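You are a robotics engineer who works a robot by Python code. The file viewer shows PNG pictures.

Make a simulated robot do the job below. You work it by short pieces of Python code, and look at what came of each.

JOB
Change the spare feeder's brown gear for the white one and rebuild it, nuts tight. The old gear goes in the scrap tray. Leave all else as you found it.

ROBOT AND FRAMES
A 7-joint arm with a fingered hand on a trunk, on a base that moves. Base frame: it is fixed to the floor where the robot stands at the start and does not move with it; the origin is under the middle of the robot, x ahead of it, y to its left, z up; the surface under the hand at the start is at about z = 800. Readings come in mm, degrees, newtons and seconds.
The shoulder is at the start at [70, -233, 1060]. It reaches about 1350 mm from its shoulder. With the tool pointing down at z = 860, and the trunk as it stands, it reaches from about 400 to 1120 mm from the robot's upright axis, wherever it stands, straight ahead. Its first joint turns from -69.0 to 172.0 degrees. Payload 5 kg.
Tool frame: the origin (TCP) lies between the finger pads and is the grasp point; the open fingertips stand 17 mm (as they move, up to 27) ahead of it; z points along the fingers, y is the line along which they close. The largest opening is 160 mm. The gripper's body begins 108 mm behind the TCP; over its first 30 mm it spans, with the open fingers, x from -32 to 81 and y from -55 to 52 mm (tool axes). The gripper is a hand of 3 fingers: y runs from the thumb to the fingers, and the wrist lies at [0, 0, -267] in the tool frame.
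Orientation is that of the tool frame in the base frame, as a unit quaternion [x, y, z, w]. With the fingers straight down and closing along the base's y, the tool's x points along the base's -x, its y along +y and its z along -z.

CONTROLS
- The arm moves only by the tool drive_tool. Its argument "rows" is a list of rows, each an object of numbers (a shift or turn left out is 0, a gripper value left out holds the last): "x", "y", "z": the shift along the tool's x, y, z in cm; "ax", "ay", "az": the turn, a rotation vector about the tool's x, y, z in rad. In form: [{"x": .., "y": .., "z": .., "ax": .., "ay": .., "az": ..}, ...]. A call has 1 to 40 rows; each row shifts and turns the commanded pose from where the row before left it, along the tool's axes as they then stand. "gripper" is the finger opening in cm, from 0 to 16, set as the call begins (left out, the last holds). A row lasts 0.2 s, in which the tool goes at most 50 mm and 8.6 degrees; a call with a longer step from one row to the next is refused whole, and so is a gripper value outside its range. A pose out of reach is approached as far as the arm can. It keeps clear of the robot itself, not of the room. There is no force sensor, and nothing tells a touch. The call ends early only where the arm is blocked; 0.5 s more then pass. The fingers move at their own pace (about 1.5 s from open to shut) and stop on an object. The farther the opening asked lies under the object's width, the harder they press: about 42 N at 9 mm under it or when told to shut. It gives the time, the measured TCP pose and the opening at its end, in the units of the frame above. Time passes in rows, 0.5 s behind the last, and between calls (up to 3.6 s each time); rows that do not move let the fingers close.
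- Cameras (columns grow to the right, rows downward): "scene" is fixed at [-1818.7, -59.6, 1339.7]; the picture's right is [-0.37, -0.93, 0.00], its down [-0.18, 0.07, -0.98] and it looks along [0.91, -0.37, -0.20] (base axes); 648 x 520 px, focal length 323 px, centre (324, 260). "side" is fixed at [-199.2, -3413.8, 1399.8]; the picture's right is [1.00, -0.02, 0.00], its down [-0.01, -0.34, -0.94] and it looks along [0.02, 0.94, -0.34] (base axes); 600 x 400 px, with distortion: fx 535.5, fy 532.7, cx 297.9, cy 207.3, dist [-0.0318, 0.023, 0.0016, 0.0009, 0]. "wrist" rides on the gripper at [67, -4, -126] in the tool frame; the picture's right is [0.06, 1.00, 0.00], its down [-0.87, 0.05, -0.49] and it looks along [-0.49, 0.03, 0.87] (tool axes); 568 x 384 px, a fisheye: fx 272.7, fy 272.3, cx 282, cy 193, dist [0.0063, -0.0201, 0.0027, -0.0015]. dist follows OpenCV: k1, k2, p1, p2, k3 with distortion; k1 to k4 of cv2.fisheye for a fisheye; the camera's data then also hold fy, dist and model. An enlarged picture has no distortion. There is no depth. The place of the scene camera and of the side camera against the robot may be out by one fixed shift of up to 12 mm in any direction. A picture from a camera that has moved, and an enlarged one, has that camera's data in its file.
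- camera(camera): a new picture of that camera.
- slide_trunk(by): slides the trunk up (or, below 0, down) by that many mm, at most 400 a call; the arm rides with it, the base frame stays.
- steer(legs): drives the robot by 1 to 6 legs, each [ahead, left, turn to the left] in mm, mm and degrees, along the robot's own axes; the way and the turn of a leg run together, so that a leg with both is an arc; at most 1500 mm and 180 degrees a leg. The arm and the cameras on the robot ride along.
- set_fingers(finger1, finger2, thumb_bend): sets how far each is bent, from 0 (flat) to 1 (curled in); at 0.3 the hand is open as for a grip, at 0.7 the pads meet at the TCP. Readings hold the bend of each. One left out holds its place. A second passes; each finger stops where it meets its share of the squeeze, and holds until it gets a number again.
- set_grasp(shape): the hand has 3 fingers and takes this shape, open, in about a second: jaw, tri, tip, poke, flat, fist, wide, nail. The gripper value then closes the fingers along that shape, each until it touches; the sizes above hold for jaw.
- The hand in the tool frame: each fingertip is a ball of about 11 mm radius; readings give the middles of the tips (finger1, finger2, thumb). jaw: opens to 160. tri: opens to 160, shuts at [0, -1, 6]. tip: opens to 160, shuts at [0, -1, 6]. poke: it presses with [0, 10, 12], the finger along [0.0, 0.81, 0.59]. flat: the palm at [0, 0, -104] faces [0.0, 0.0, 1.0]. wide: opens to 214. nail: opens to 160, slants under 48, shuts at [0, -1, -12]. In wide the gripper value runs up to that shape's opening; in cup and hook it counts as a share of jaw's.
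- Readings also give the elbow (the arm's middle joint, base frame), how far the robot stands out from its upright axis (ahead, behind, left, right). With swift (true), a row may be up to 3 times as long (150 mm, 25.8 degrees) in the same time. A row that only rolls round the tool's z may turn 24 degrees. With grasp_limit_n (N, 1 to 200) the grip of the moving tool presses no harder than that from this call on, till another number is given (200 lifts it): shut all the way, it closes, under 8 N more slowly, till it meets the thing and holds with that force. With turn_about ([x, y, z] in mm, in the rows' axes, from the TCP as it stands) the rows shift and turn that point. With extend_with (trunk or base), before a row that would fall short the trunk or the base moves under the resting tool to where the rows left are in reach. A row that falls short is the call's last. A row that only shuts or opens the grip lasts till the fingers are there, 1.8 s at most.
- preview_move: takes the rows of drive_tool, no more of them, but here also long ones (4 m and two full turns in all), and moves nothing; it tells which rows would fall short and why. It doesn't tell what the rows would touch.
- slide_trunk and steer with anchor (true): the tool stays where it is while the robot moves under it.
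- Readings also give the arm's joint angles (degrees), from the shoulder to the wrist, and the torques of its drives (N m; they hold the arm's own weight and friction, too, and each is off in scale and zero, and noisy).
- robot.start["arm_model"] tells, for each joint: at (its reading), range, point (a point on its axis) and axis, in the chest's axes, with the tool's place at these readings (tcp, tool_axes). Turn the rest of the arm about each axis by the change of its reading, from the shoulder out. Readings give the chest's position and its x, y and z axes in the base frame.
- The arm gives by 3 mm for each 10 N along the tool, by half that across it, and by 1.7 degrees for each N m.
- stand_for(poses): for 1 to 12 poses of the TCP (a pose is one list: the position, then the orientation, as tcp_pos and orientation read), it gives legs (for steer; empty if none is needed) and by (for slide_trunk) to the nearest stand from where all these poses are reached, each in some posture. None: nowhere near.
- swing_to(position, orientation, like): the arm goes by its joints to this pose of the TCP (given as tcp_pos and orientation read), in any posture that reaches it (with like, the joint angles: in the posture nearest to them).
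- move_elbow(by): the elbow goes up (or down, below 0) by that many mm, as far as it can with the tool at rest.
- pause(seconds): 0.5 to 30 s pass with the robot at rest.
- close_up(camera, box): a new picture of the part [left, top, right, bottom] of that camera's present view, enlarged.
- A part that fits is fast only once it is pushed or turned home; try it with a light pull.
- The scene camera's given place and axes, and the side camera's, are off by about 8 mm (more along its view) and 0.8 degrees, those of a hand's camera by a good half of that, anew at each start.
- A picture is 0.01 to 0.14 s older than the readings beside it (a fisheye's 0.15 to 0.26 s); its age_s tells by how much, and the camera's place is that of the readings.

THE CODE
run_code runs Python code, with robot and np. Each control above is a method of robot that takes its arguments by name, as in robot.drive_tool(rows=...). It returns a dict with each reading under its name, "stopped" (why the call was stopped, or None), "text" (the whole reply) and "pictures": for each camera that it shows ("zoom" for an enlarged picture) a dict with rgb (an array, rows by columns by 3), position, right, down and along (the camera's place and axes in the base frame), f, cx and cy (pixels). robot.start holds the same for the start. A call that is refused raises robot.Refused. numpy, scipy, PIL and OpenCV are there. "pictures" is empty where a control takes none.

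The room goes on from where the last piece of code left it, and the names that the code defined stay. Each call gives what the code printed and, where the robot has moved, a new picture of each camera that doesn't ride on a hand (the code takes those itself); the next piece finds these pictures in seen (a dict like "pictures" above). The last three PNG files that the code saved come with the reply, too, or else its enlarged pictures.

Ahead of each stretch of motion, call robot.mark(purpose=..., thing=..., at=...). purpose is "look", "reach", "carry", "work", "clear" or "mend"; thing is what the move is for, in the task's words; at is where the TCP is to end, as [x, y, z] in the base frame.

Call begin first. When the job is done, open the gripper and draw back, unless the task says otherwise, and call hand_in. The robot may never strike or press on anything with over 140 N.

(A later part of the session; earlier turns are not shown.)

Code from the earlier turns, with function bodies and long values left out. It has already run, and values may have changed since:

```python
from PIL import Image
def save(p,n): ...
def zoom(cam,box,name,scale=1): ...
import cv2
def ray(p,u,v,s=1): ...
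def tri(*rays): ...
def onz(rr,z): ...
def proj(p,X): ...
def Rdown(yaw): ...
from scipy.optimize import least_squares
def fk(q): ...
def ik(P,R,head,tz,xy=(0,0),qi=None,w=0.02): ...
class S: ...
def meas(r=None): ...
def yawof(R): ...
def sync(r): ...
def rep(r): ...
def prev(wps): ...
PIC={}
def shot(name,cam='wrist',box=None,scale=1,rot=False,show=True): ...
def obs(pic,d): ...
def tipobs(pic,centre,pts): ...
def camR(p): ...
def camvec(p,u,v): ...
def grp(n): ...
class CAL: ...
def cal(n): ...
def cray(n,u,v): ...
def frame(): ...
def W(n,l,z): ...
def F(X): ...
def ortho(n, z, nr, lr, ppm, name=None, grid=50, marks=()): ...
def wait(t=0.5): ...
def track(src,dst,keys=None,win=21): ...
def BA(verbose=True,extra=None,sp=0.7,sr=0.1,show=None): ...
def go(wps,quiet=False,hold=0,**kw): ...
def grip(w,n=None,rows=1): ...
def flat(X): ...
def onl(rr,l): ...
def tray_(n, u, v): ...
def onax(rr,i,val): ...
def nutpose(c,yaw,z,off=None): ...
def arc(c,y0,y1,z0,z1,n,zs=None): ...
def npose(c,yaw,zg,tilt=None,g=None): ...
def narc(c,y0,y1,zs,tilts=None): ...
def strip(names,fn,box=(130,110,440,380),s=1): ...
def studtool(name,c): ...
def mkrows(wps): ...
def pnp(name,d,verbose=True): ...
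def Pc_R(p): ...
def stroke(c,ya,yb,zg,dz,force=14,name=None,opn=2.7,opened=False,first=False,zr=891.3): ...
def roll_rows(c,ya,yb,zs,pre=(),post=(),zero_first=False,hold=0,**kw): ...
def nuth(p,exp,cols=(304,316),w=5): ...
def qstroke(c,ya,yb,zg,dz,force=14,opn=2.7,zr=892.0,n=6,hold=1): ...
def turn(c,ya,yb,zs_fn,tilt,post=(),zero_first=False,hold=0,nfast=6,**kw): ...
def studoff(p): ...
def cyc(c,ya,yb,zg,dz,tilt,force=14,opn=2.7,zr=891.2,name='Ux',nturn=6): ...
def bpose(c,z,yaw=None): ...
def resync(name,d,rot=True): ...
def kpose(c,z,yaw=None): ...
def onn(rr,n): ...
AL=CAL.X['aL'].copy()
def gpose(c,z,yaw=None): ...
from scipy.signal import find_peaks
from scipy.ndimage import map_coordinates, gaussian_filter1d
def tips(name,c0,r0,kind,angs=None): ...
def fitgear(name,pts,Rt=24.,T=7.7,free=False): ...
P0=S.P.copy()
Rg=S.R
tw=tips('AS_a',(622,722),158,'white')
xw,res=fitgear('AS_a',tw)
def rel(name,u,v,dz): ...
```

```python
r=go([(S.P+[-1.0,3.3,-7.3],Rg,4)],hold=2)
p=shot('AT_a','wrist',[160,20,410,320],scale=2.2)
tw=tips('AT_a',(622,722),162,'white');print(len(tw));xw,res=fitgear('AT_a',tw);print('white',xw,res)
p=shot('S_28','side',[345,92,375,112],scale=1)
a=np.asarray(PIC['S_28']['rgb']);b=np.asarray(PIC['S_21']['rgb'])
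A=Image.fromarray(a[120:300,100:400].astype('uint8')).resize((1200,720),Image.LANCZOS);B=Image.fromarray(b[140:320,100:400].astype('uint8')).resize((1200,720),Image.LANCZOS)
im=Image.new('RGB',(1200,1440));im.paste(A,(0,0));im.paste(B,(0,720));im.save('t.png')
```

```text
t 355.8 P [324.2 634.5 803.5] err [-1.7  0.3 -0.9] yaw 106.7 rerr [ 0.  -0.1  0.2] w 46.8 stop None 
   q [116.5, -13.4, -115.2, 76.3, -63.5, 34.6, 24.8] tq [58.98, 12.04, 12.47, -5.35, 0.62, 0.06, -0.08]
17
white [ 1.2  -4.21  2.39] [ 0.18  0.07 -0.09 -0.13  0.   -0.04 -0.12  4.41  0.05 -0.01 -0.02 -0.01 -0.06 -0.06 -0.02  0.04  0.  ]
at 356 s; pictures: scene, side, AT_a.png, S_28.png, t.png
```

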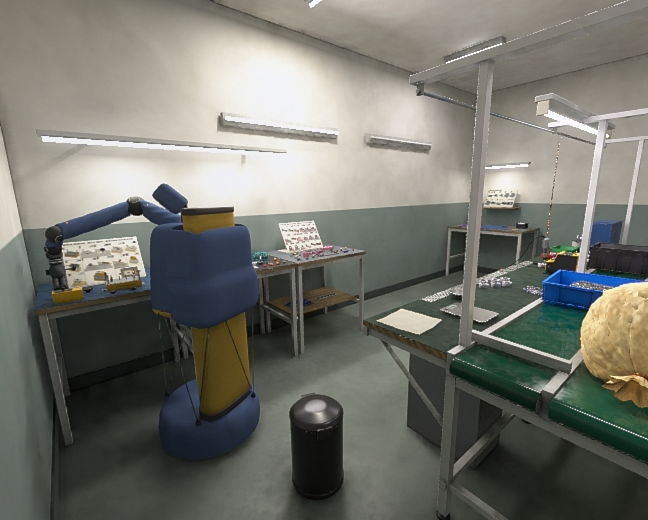

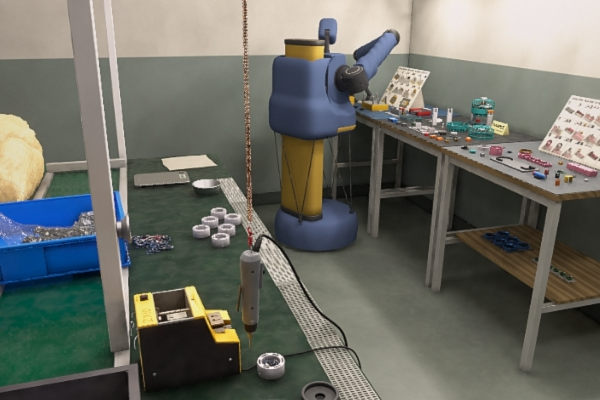

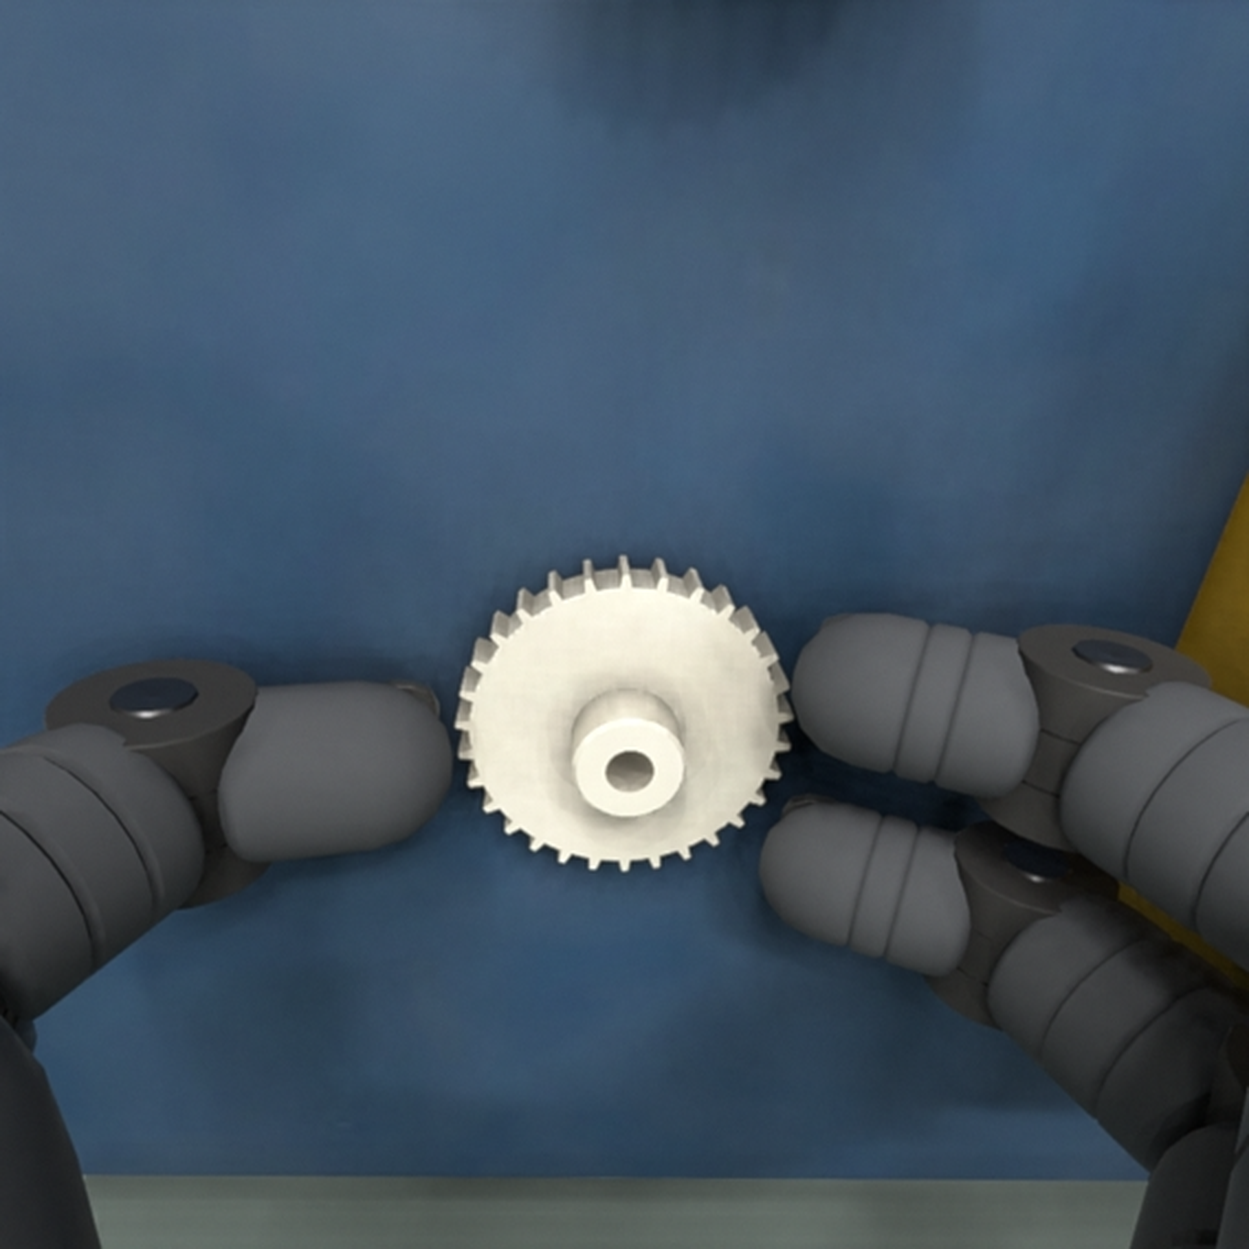

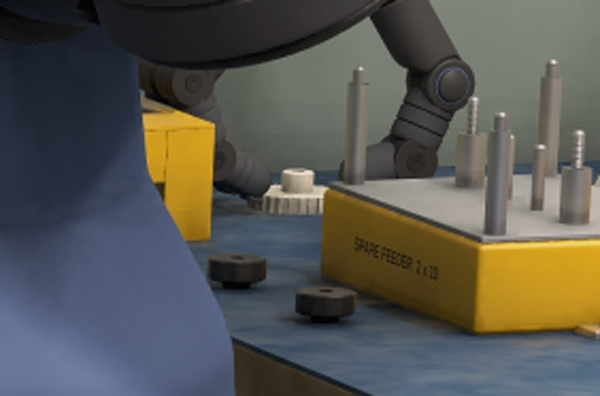

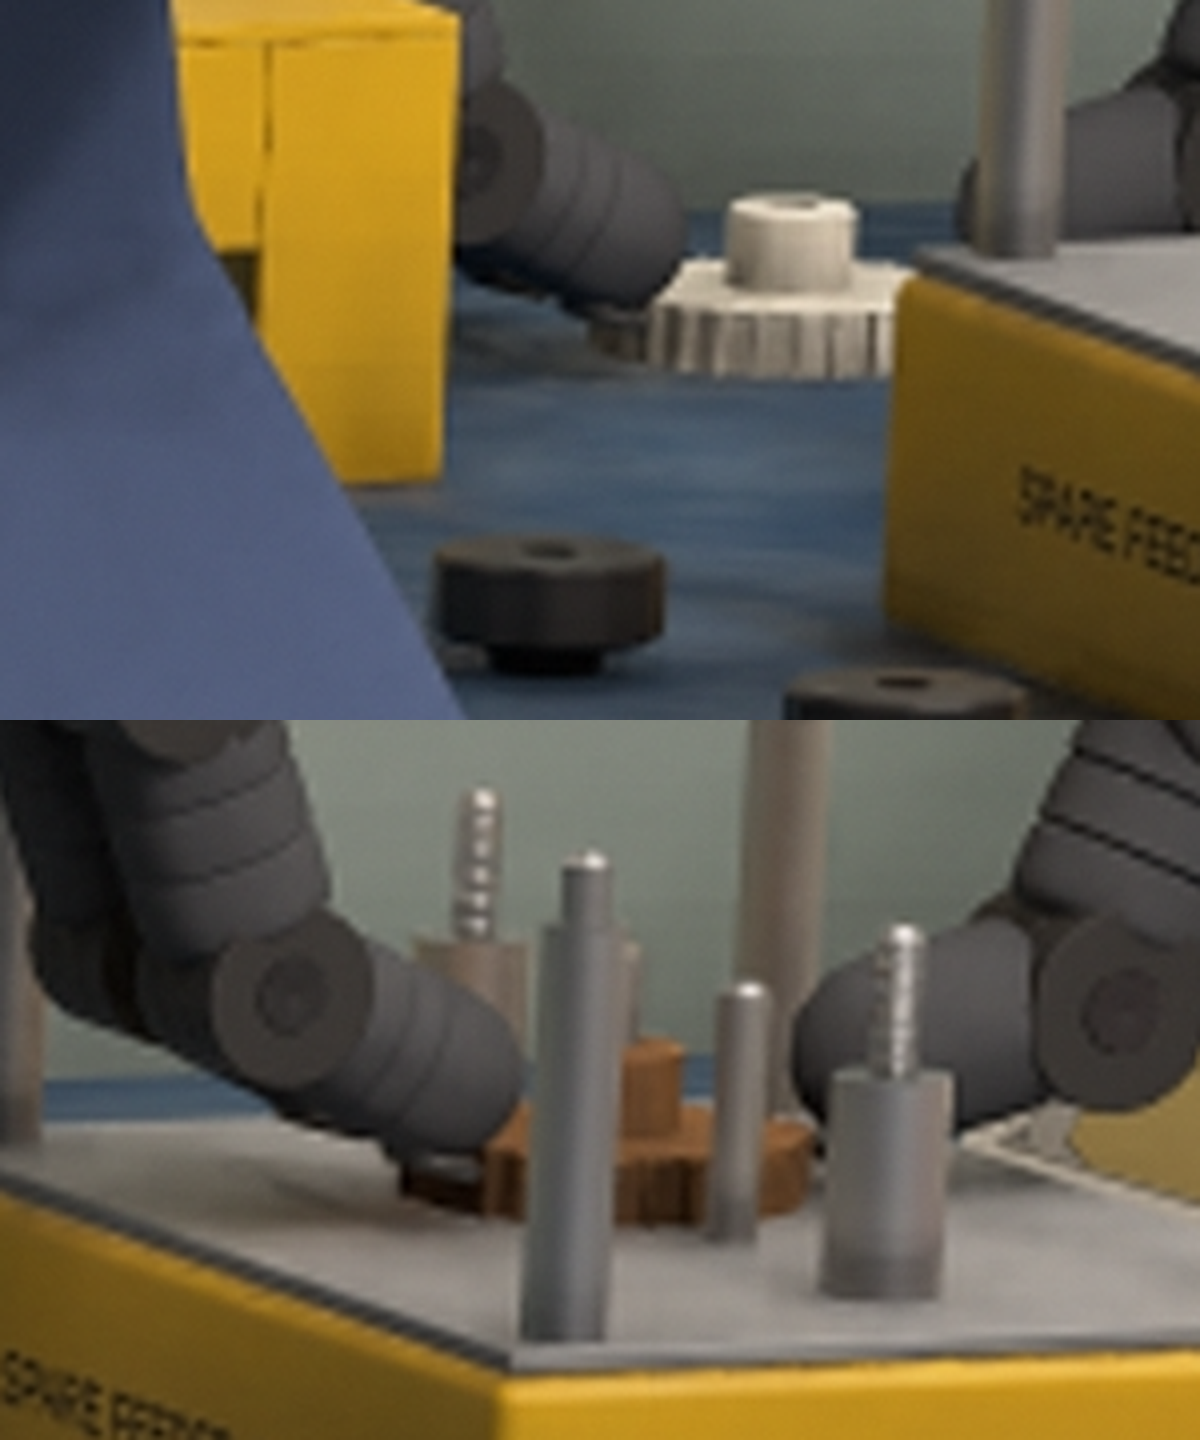

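```python
r=go([(S.P+[0,0,-0.5],Rg,4)],hold=4,gripper=0,grasp_limit_n=8);print(r['fingertips'],r['width'])
PwhiteB=S.P.copy()
if r['width']>33.5 and r['width']<38:
    robot.mark(purpose='carry',thing='white gear',at=[float(v) for v in gpose(AL,850.9)[0]])
    r=go([(S.P+[0,0,16],Rg,6)],hold=1);print(r['fingertips'],r['width'])
p=shot('AU_a','wrist',[160,20,410,320],scale=2.2)
p=shot('S_29','side',[345,92,375,112],scale=1)
```

```text
t 357.8 P [324.3 634.6 803.7] err [-1.5  0.4 -0.2] yaw 106.7 rerr [ 0.1 -0.   0.2] w 33.8 stop None 
   q [116.5, -13.4, -115.2, 76.3, -63.5, 34.6, 24.8] tq [57.04, 11.69, 12.25, -4.1, 0.43, 0.26, -0.02]
[[15.2, 27.0, -12.0], [-15.0, 27.5, -12.0], [0.6, -30.2, -13.2]] 33.8
t 359.0 P [325.2 635.2 819. ] err [-0.7  1.  -1. ] yaw 106.7 rerr [ 0.1 -0.   0.2] w 33.8 stop None 
   q [117.8, -13.4, -115.4, 76.3, -63.3, 36.0, 24.8] tq [58.68, 12.77, 11.87, -4.77, 0.38, 0.02, 0.15]
[[15.2, 27.0, -12.0], [-15.0, 27.5, -12.0], [0.6, -30.2, -13.2]] 33.8
at 359 s; pictures: scene, side, AU_a.png, S_29.png
```

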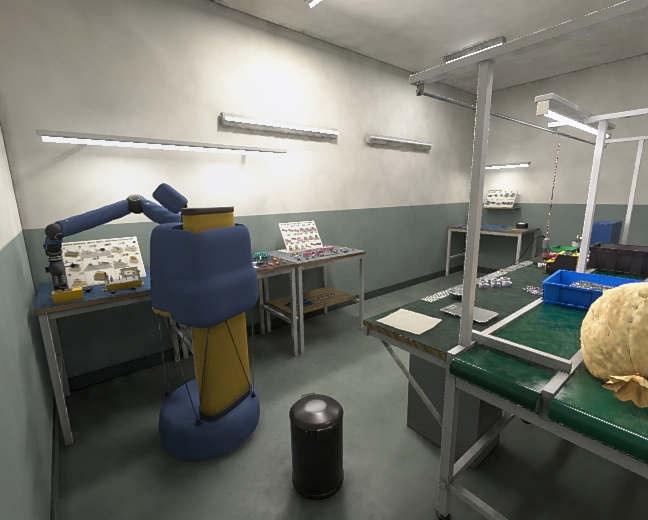

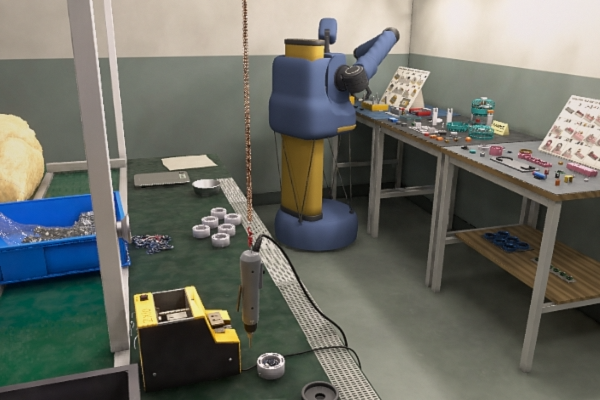

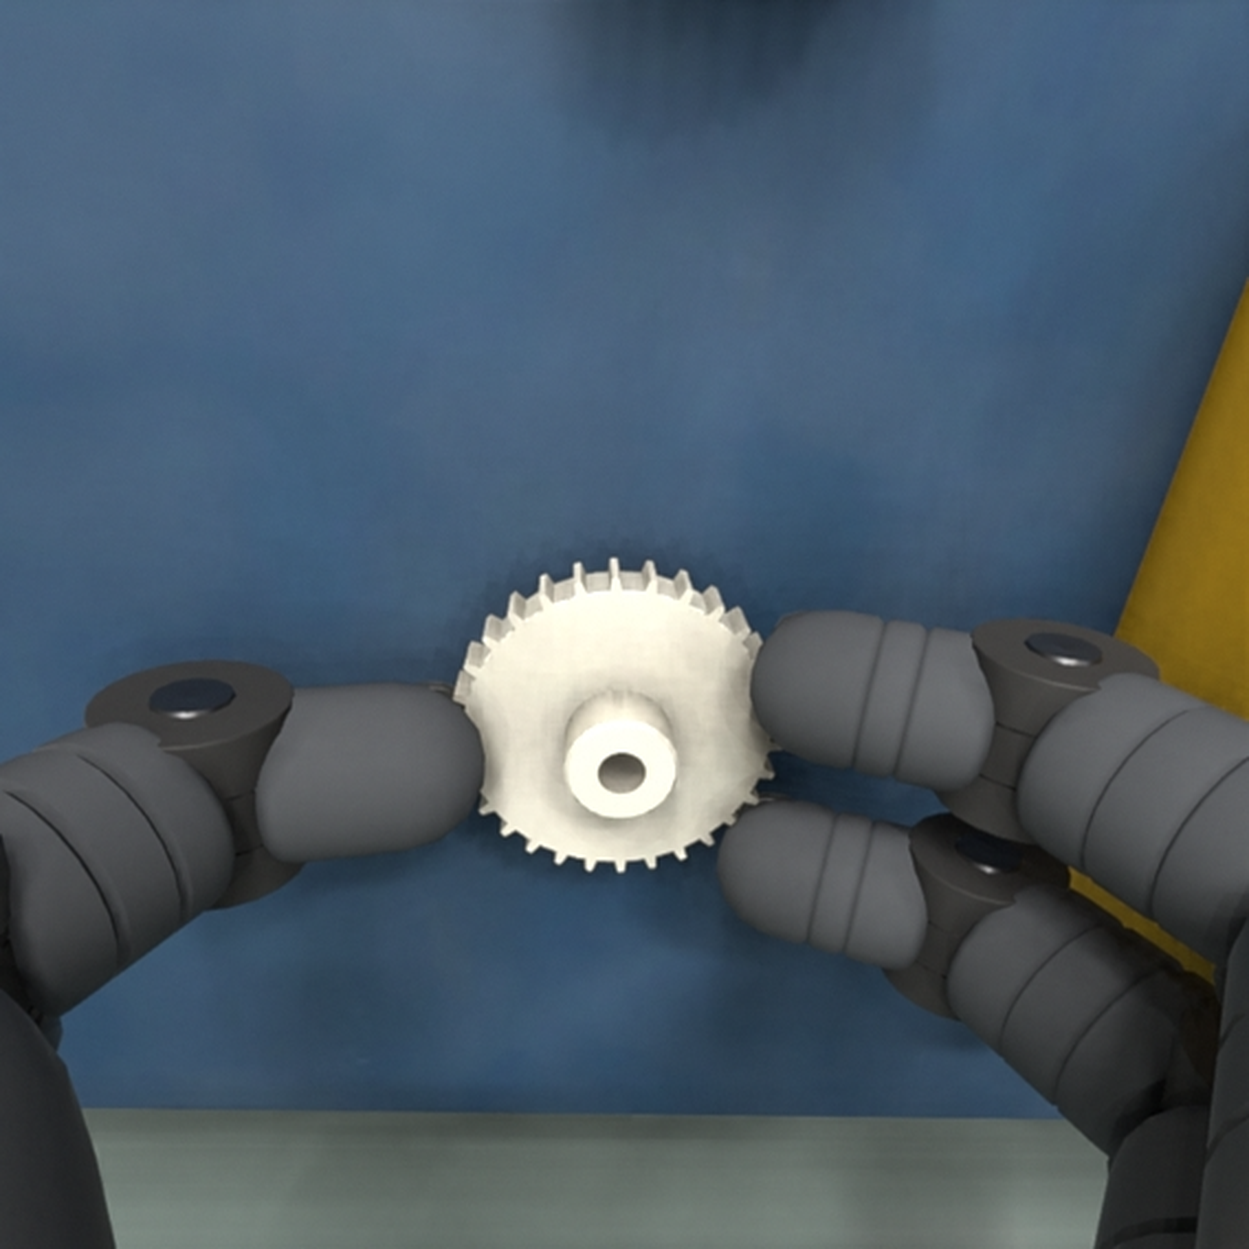

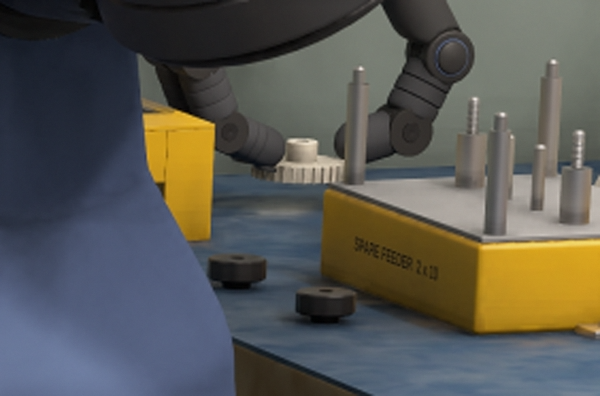

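```python
Pn=S.P.copy()
r=go([(Pn+[0,0,40],Rg,20),gpose(W(15,270,0),900)+(30,),gpose(W(8,200,0),922)+(40,),gpose(W(1,60,0),922)+(47,),gpose(W(0,25,0),912)+(30,),gpose(AL,898)+(16,),gpose(AL,884)+(8,)],hold=3);print(r['fingertips'])
p=shot('AV_a','wrist',[160,20,410,320],scale=2.2)
p=shot('S_30','side',[362,88,392,108],scale=1)
```

```text
t 363.4 P [389.  361.9 881.1] err [ 1.2  0.6 -1.6] yaw 106.7 rerr [ 0.1 -0.   0.2] w 33.8 stop None 
   q [125.3, 14.8, -108.9, 115.6, -65.0, 28.9, 34.3] tq [50.39, 4.87, 14.16, -5.66, 0.23, 0.34, -0.02]
[[15.2, 27.0, -12.0], [-14.7, 26.0, -12.0], [0.6, -30.2, -13.2]]
at 363 s; pictures: scene, side, AV_a.png, S_30.png
```

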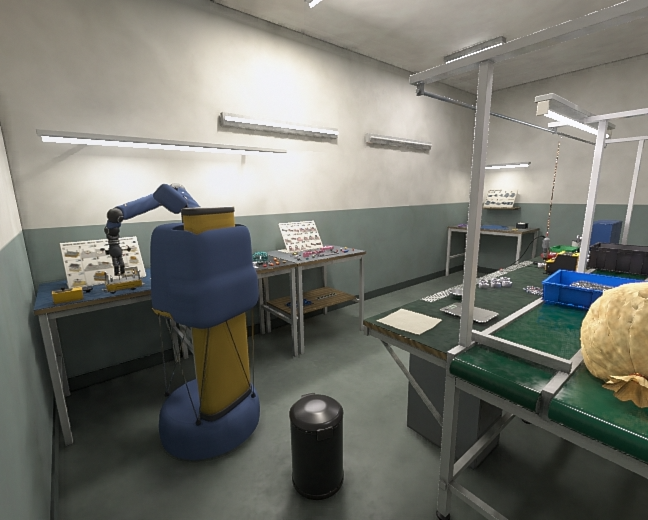

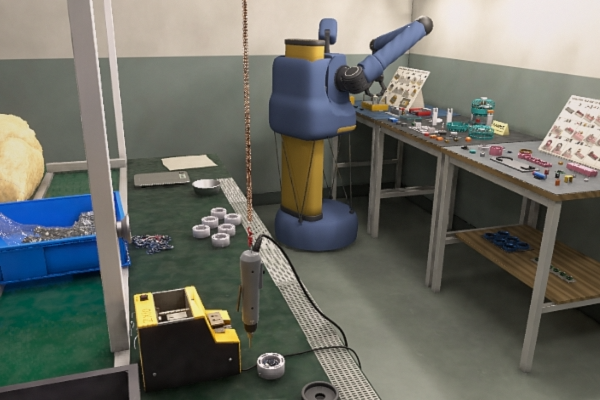

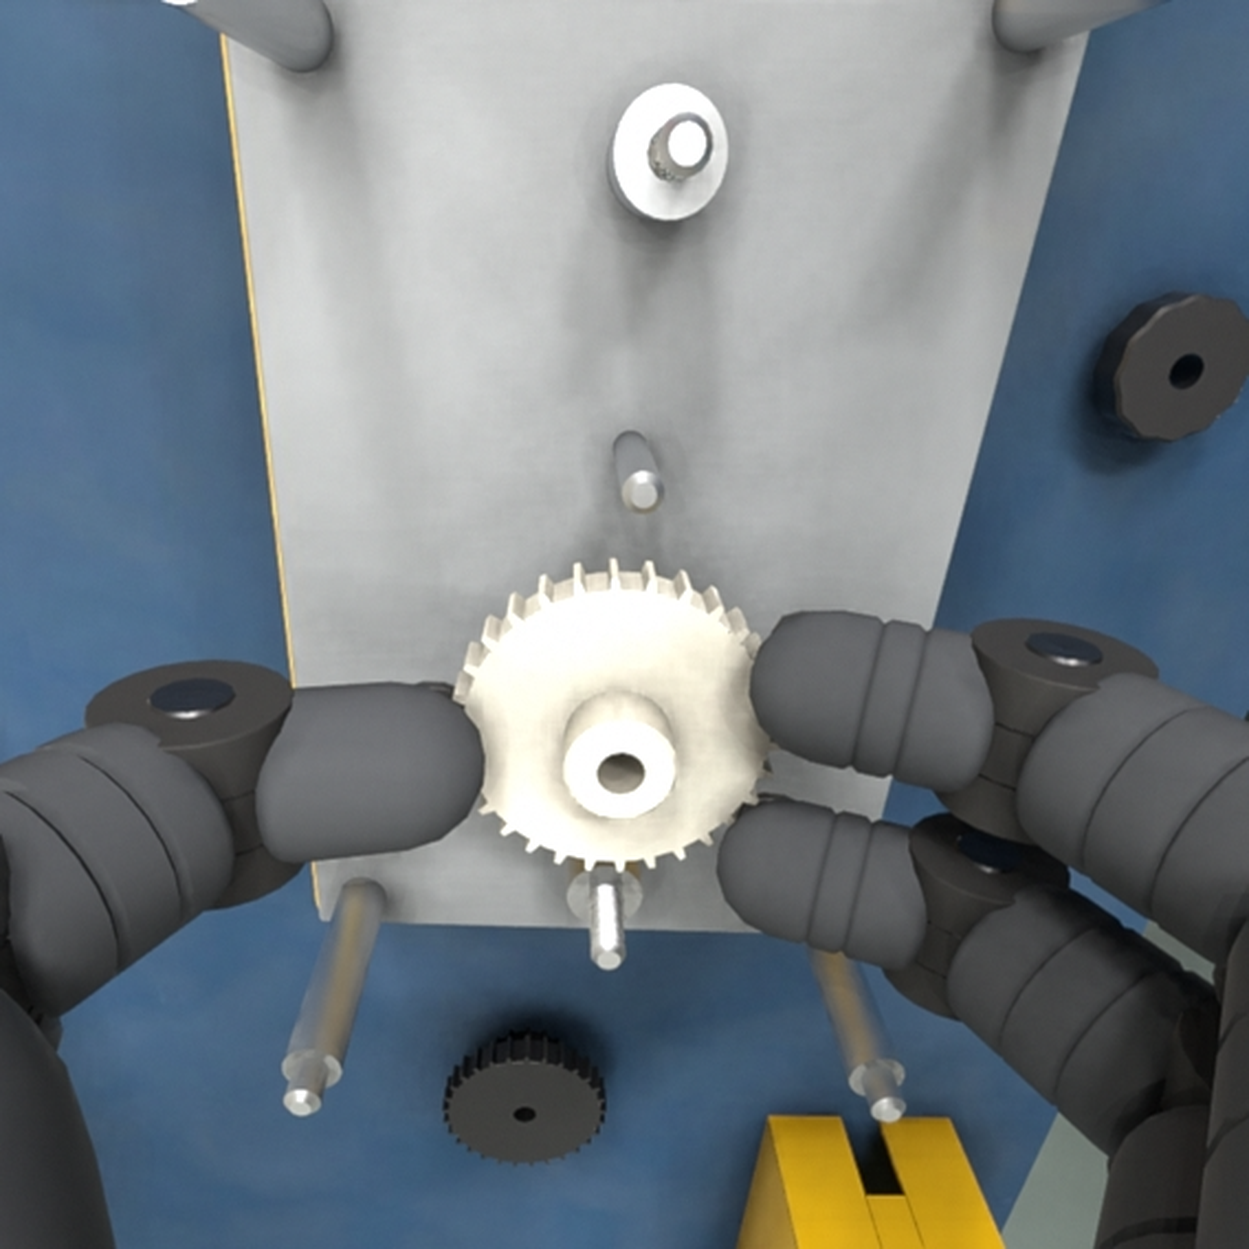

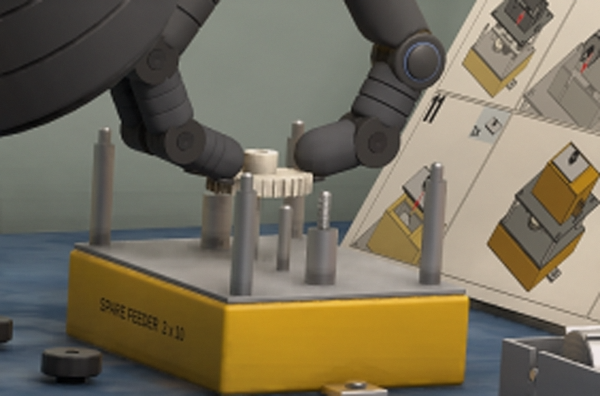

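```python
def blob(name,u,v,r=9,dark=False):
    p=PIC[name];s=p['s'];g=cv2.cvtColor(np.asarray(p['rgb']).astype('uint8'),cv2.COLOR_RGB2GRAY).astype(float)
    return g
Pv,Rv=pnp('AV_a',dict(sR=(687,143),aR=(643,495),sL=(609,958),pBL=(302,1102),pFL=(887,1109)))
Po,Ro=pnp('AO_a',dict(sR=(718,105),aR=(658,528),aL=(632,775),sL=(614,1050),pBL=(265,1216),pFL=(932,1217)))
Pb,Rb=pnp('AN_b',dict(sR=(744,96),aR=(669,563),aL=(639,823),sL=(620,1119)))
print('brown hole on axle', F(onz(cray('AN_b',630,776),864.9)).round(2), F(onz(cray('AO_a',629,773),864.9+Po[2]-Pb[2])).round(2),F(AL).round(2))
zt=864.9+Pv[2]-Pb[2]
for dz in (-1,0,1): print(dz,F(onz(cray('AV_a',620,773),zt+dz)).round(2))
p=shot('C_21','scene',[108,262,134,288],scale=2)
p=shot('S_31','side',[368,93,382,103],scale=2)
```

```text
pnp true-cmd [ 1.01 -0.41  0.16] rot vs cmd [ 0.09 -0.03  0.35] res [1.7 2.9 2.1 0.2 0.7]
pnp true-cmd [0.5  1.21 0.06] rot vs cmd [0.3  0.1  0.36] res [1.4 2.1 1.4 2.  0.4 0.9]
pnp true-cmd [0.67 0.86 0.64] rot vs cmd [0.17 0.2  0.41] res [1.3 2.8 1.1 0.9]
brown hole on axle [  0.73  16.52 864.9 ] [  0.74  16.41 876.34] [  0.28  16.86 875.82]
-1 [  1.94  15.51 896.49]
0 [  2.05  14.89 897.49]
1 [  2.15  14.28 898.49]
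at 363 s; pictures: C_21.png, S_31.png
```

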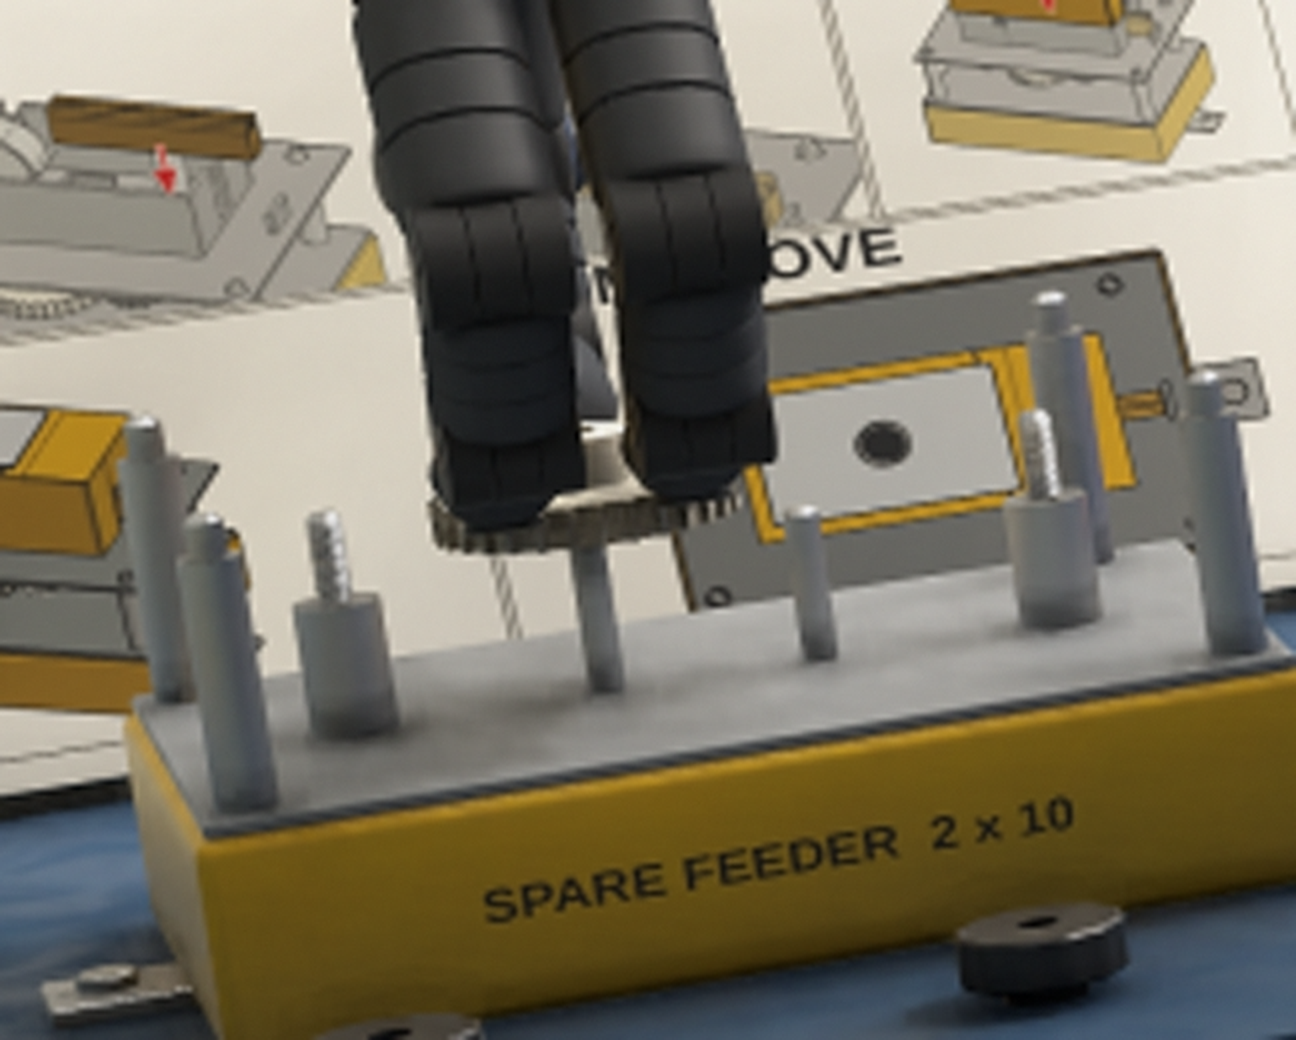

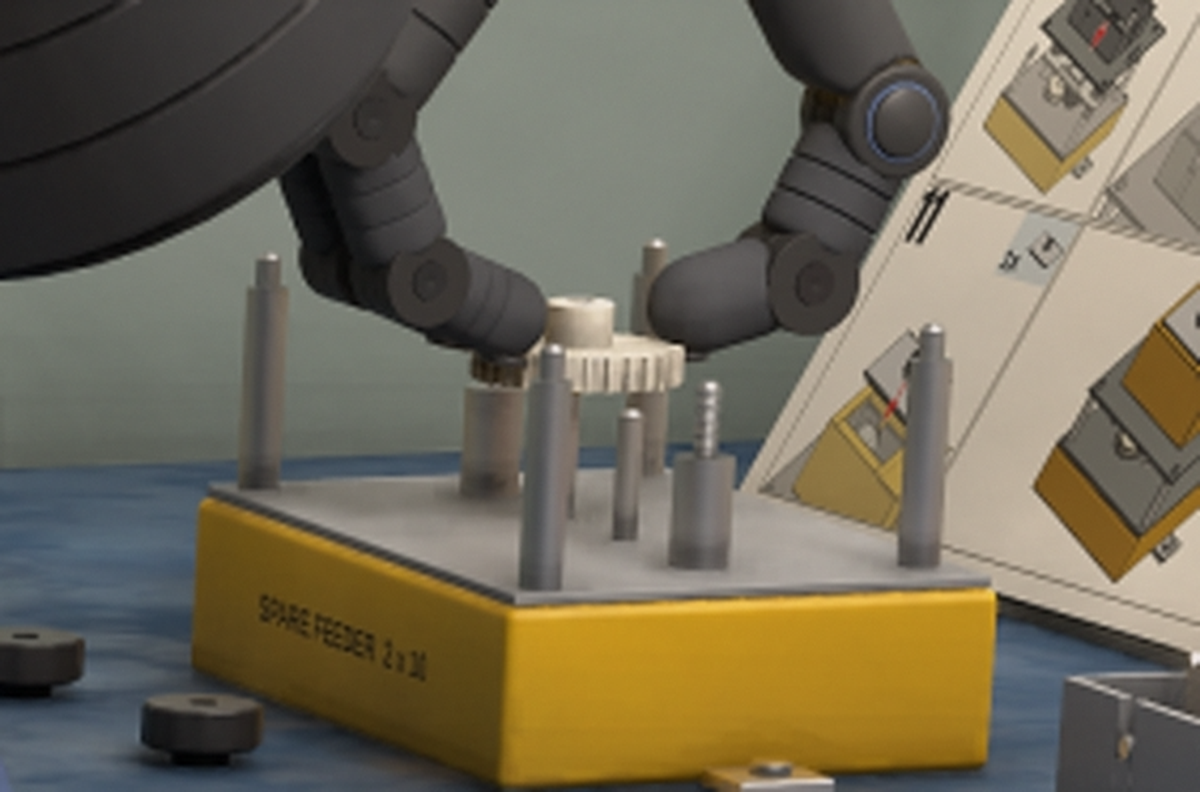

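```python
def crop(name,x0,y0,x1,y1,k,gam=1.):
    a=np.asarray(PIC[name]['rgb']).astype(float)[y0:y1,x0:x1]/255
    return Image.fromarray((a**gam*255).astype('uint8')).resize(((x1-x0)*k,(y1-y0)*k),Image.BICUBIC)
A=crop('C_21',200,200,400,360,6,0.6);A.save('t1.png')
B=crop('S_31',220,140,360,280,8,0.7);B.save('t2.png')
```

```text
at 363 s; pictures: t1.png, t2.png
```

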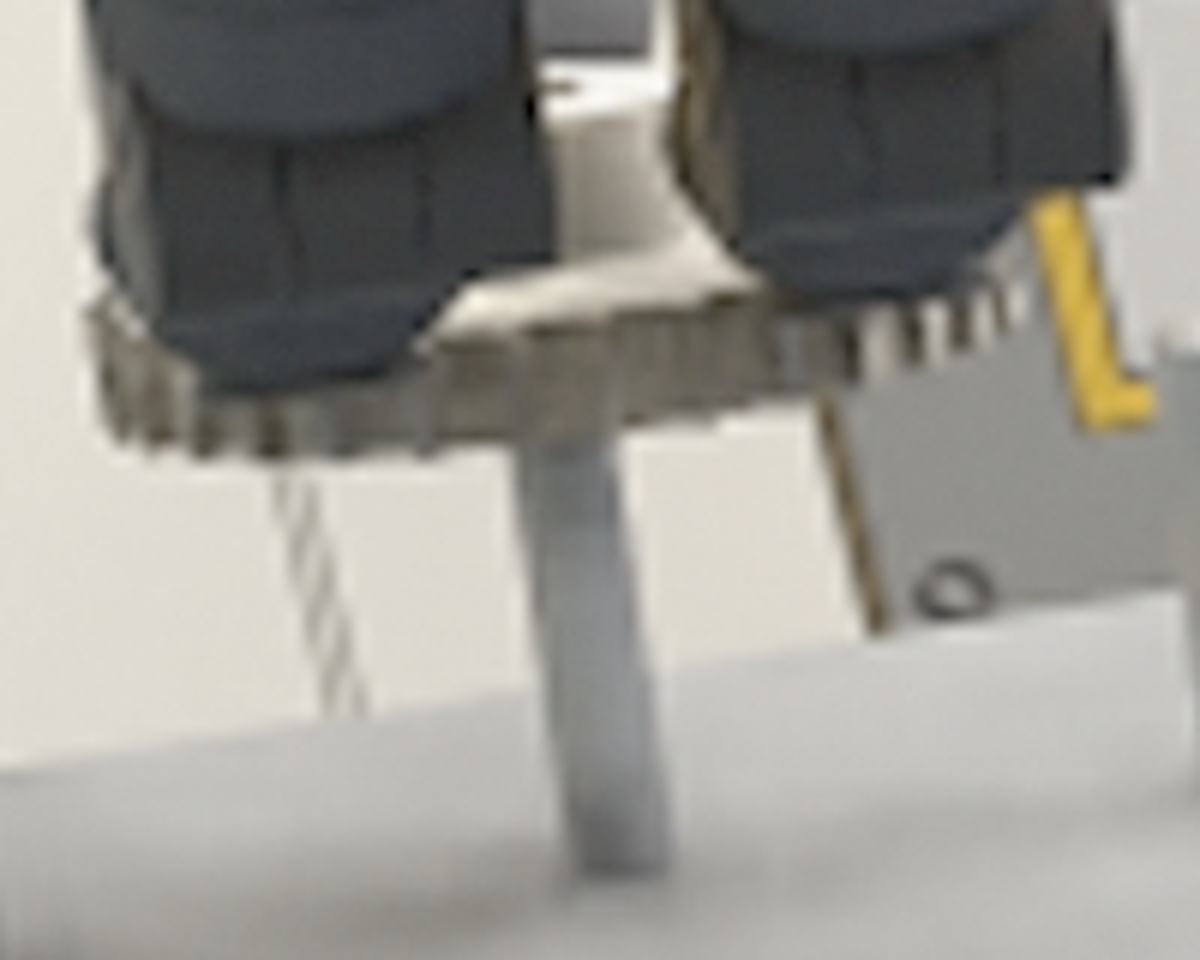

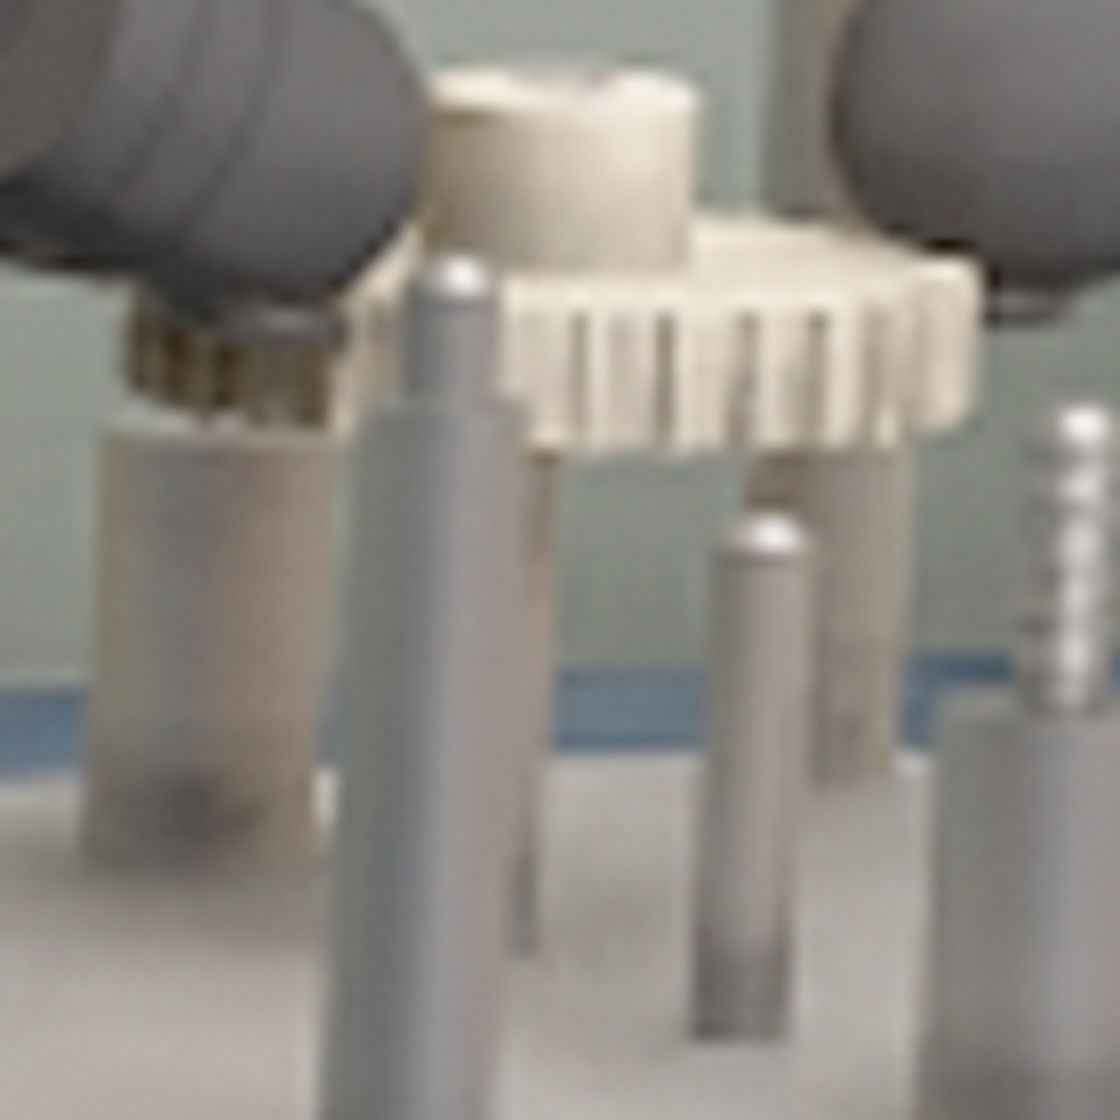

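```python
def dW(n,l,z): return W(n,l,z)-W(0,0,0)
print(dW(1,0,0),dW(0,1,0),dW(0,0,1))
r=go([(S.P+dW(-1.6,1.15,-2.2),Rg,5)],hold=2)
p=shot('AW_a','wrist',[160,20,410,320],scale=2.2)
p=shot('C_22','scene',[108,262,134,288],show=False)
p=shot('S_32','side',[368,93,382,103],show=False)
A=crop('C_22',200,200,400,360,6,0.6);A.save('t1.png')
B=crop('S_32',220,140,360,280,8,0.7);B.save('t2.png')
```

```text
[0.96 0.28 0.  ] [-0.28  0.96  0.  ] [0. 0. 1.]
t 364.3 P [386.4 362.9 880.2] err [ 0.5  1.  -0.2] yaw 106.7 rerr [ 0.1 -0.   0.2] w 33.8 stop None 
   q [125.1, 14.6, -108.9, 115.6, -64.9, 28.7, 34.5] tq [50.52, 4.63, 13.62, -4.47, 0.56, 0.2, -0.04]
at 364 s; pictures: scene, side, AW_a.png, t1.png, t2.png
```

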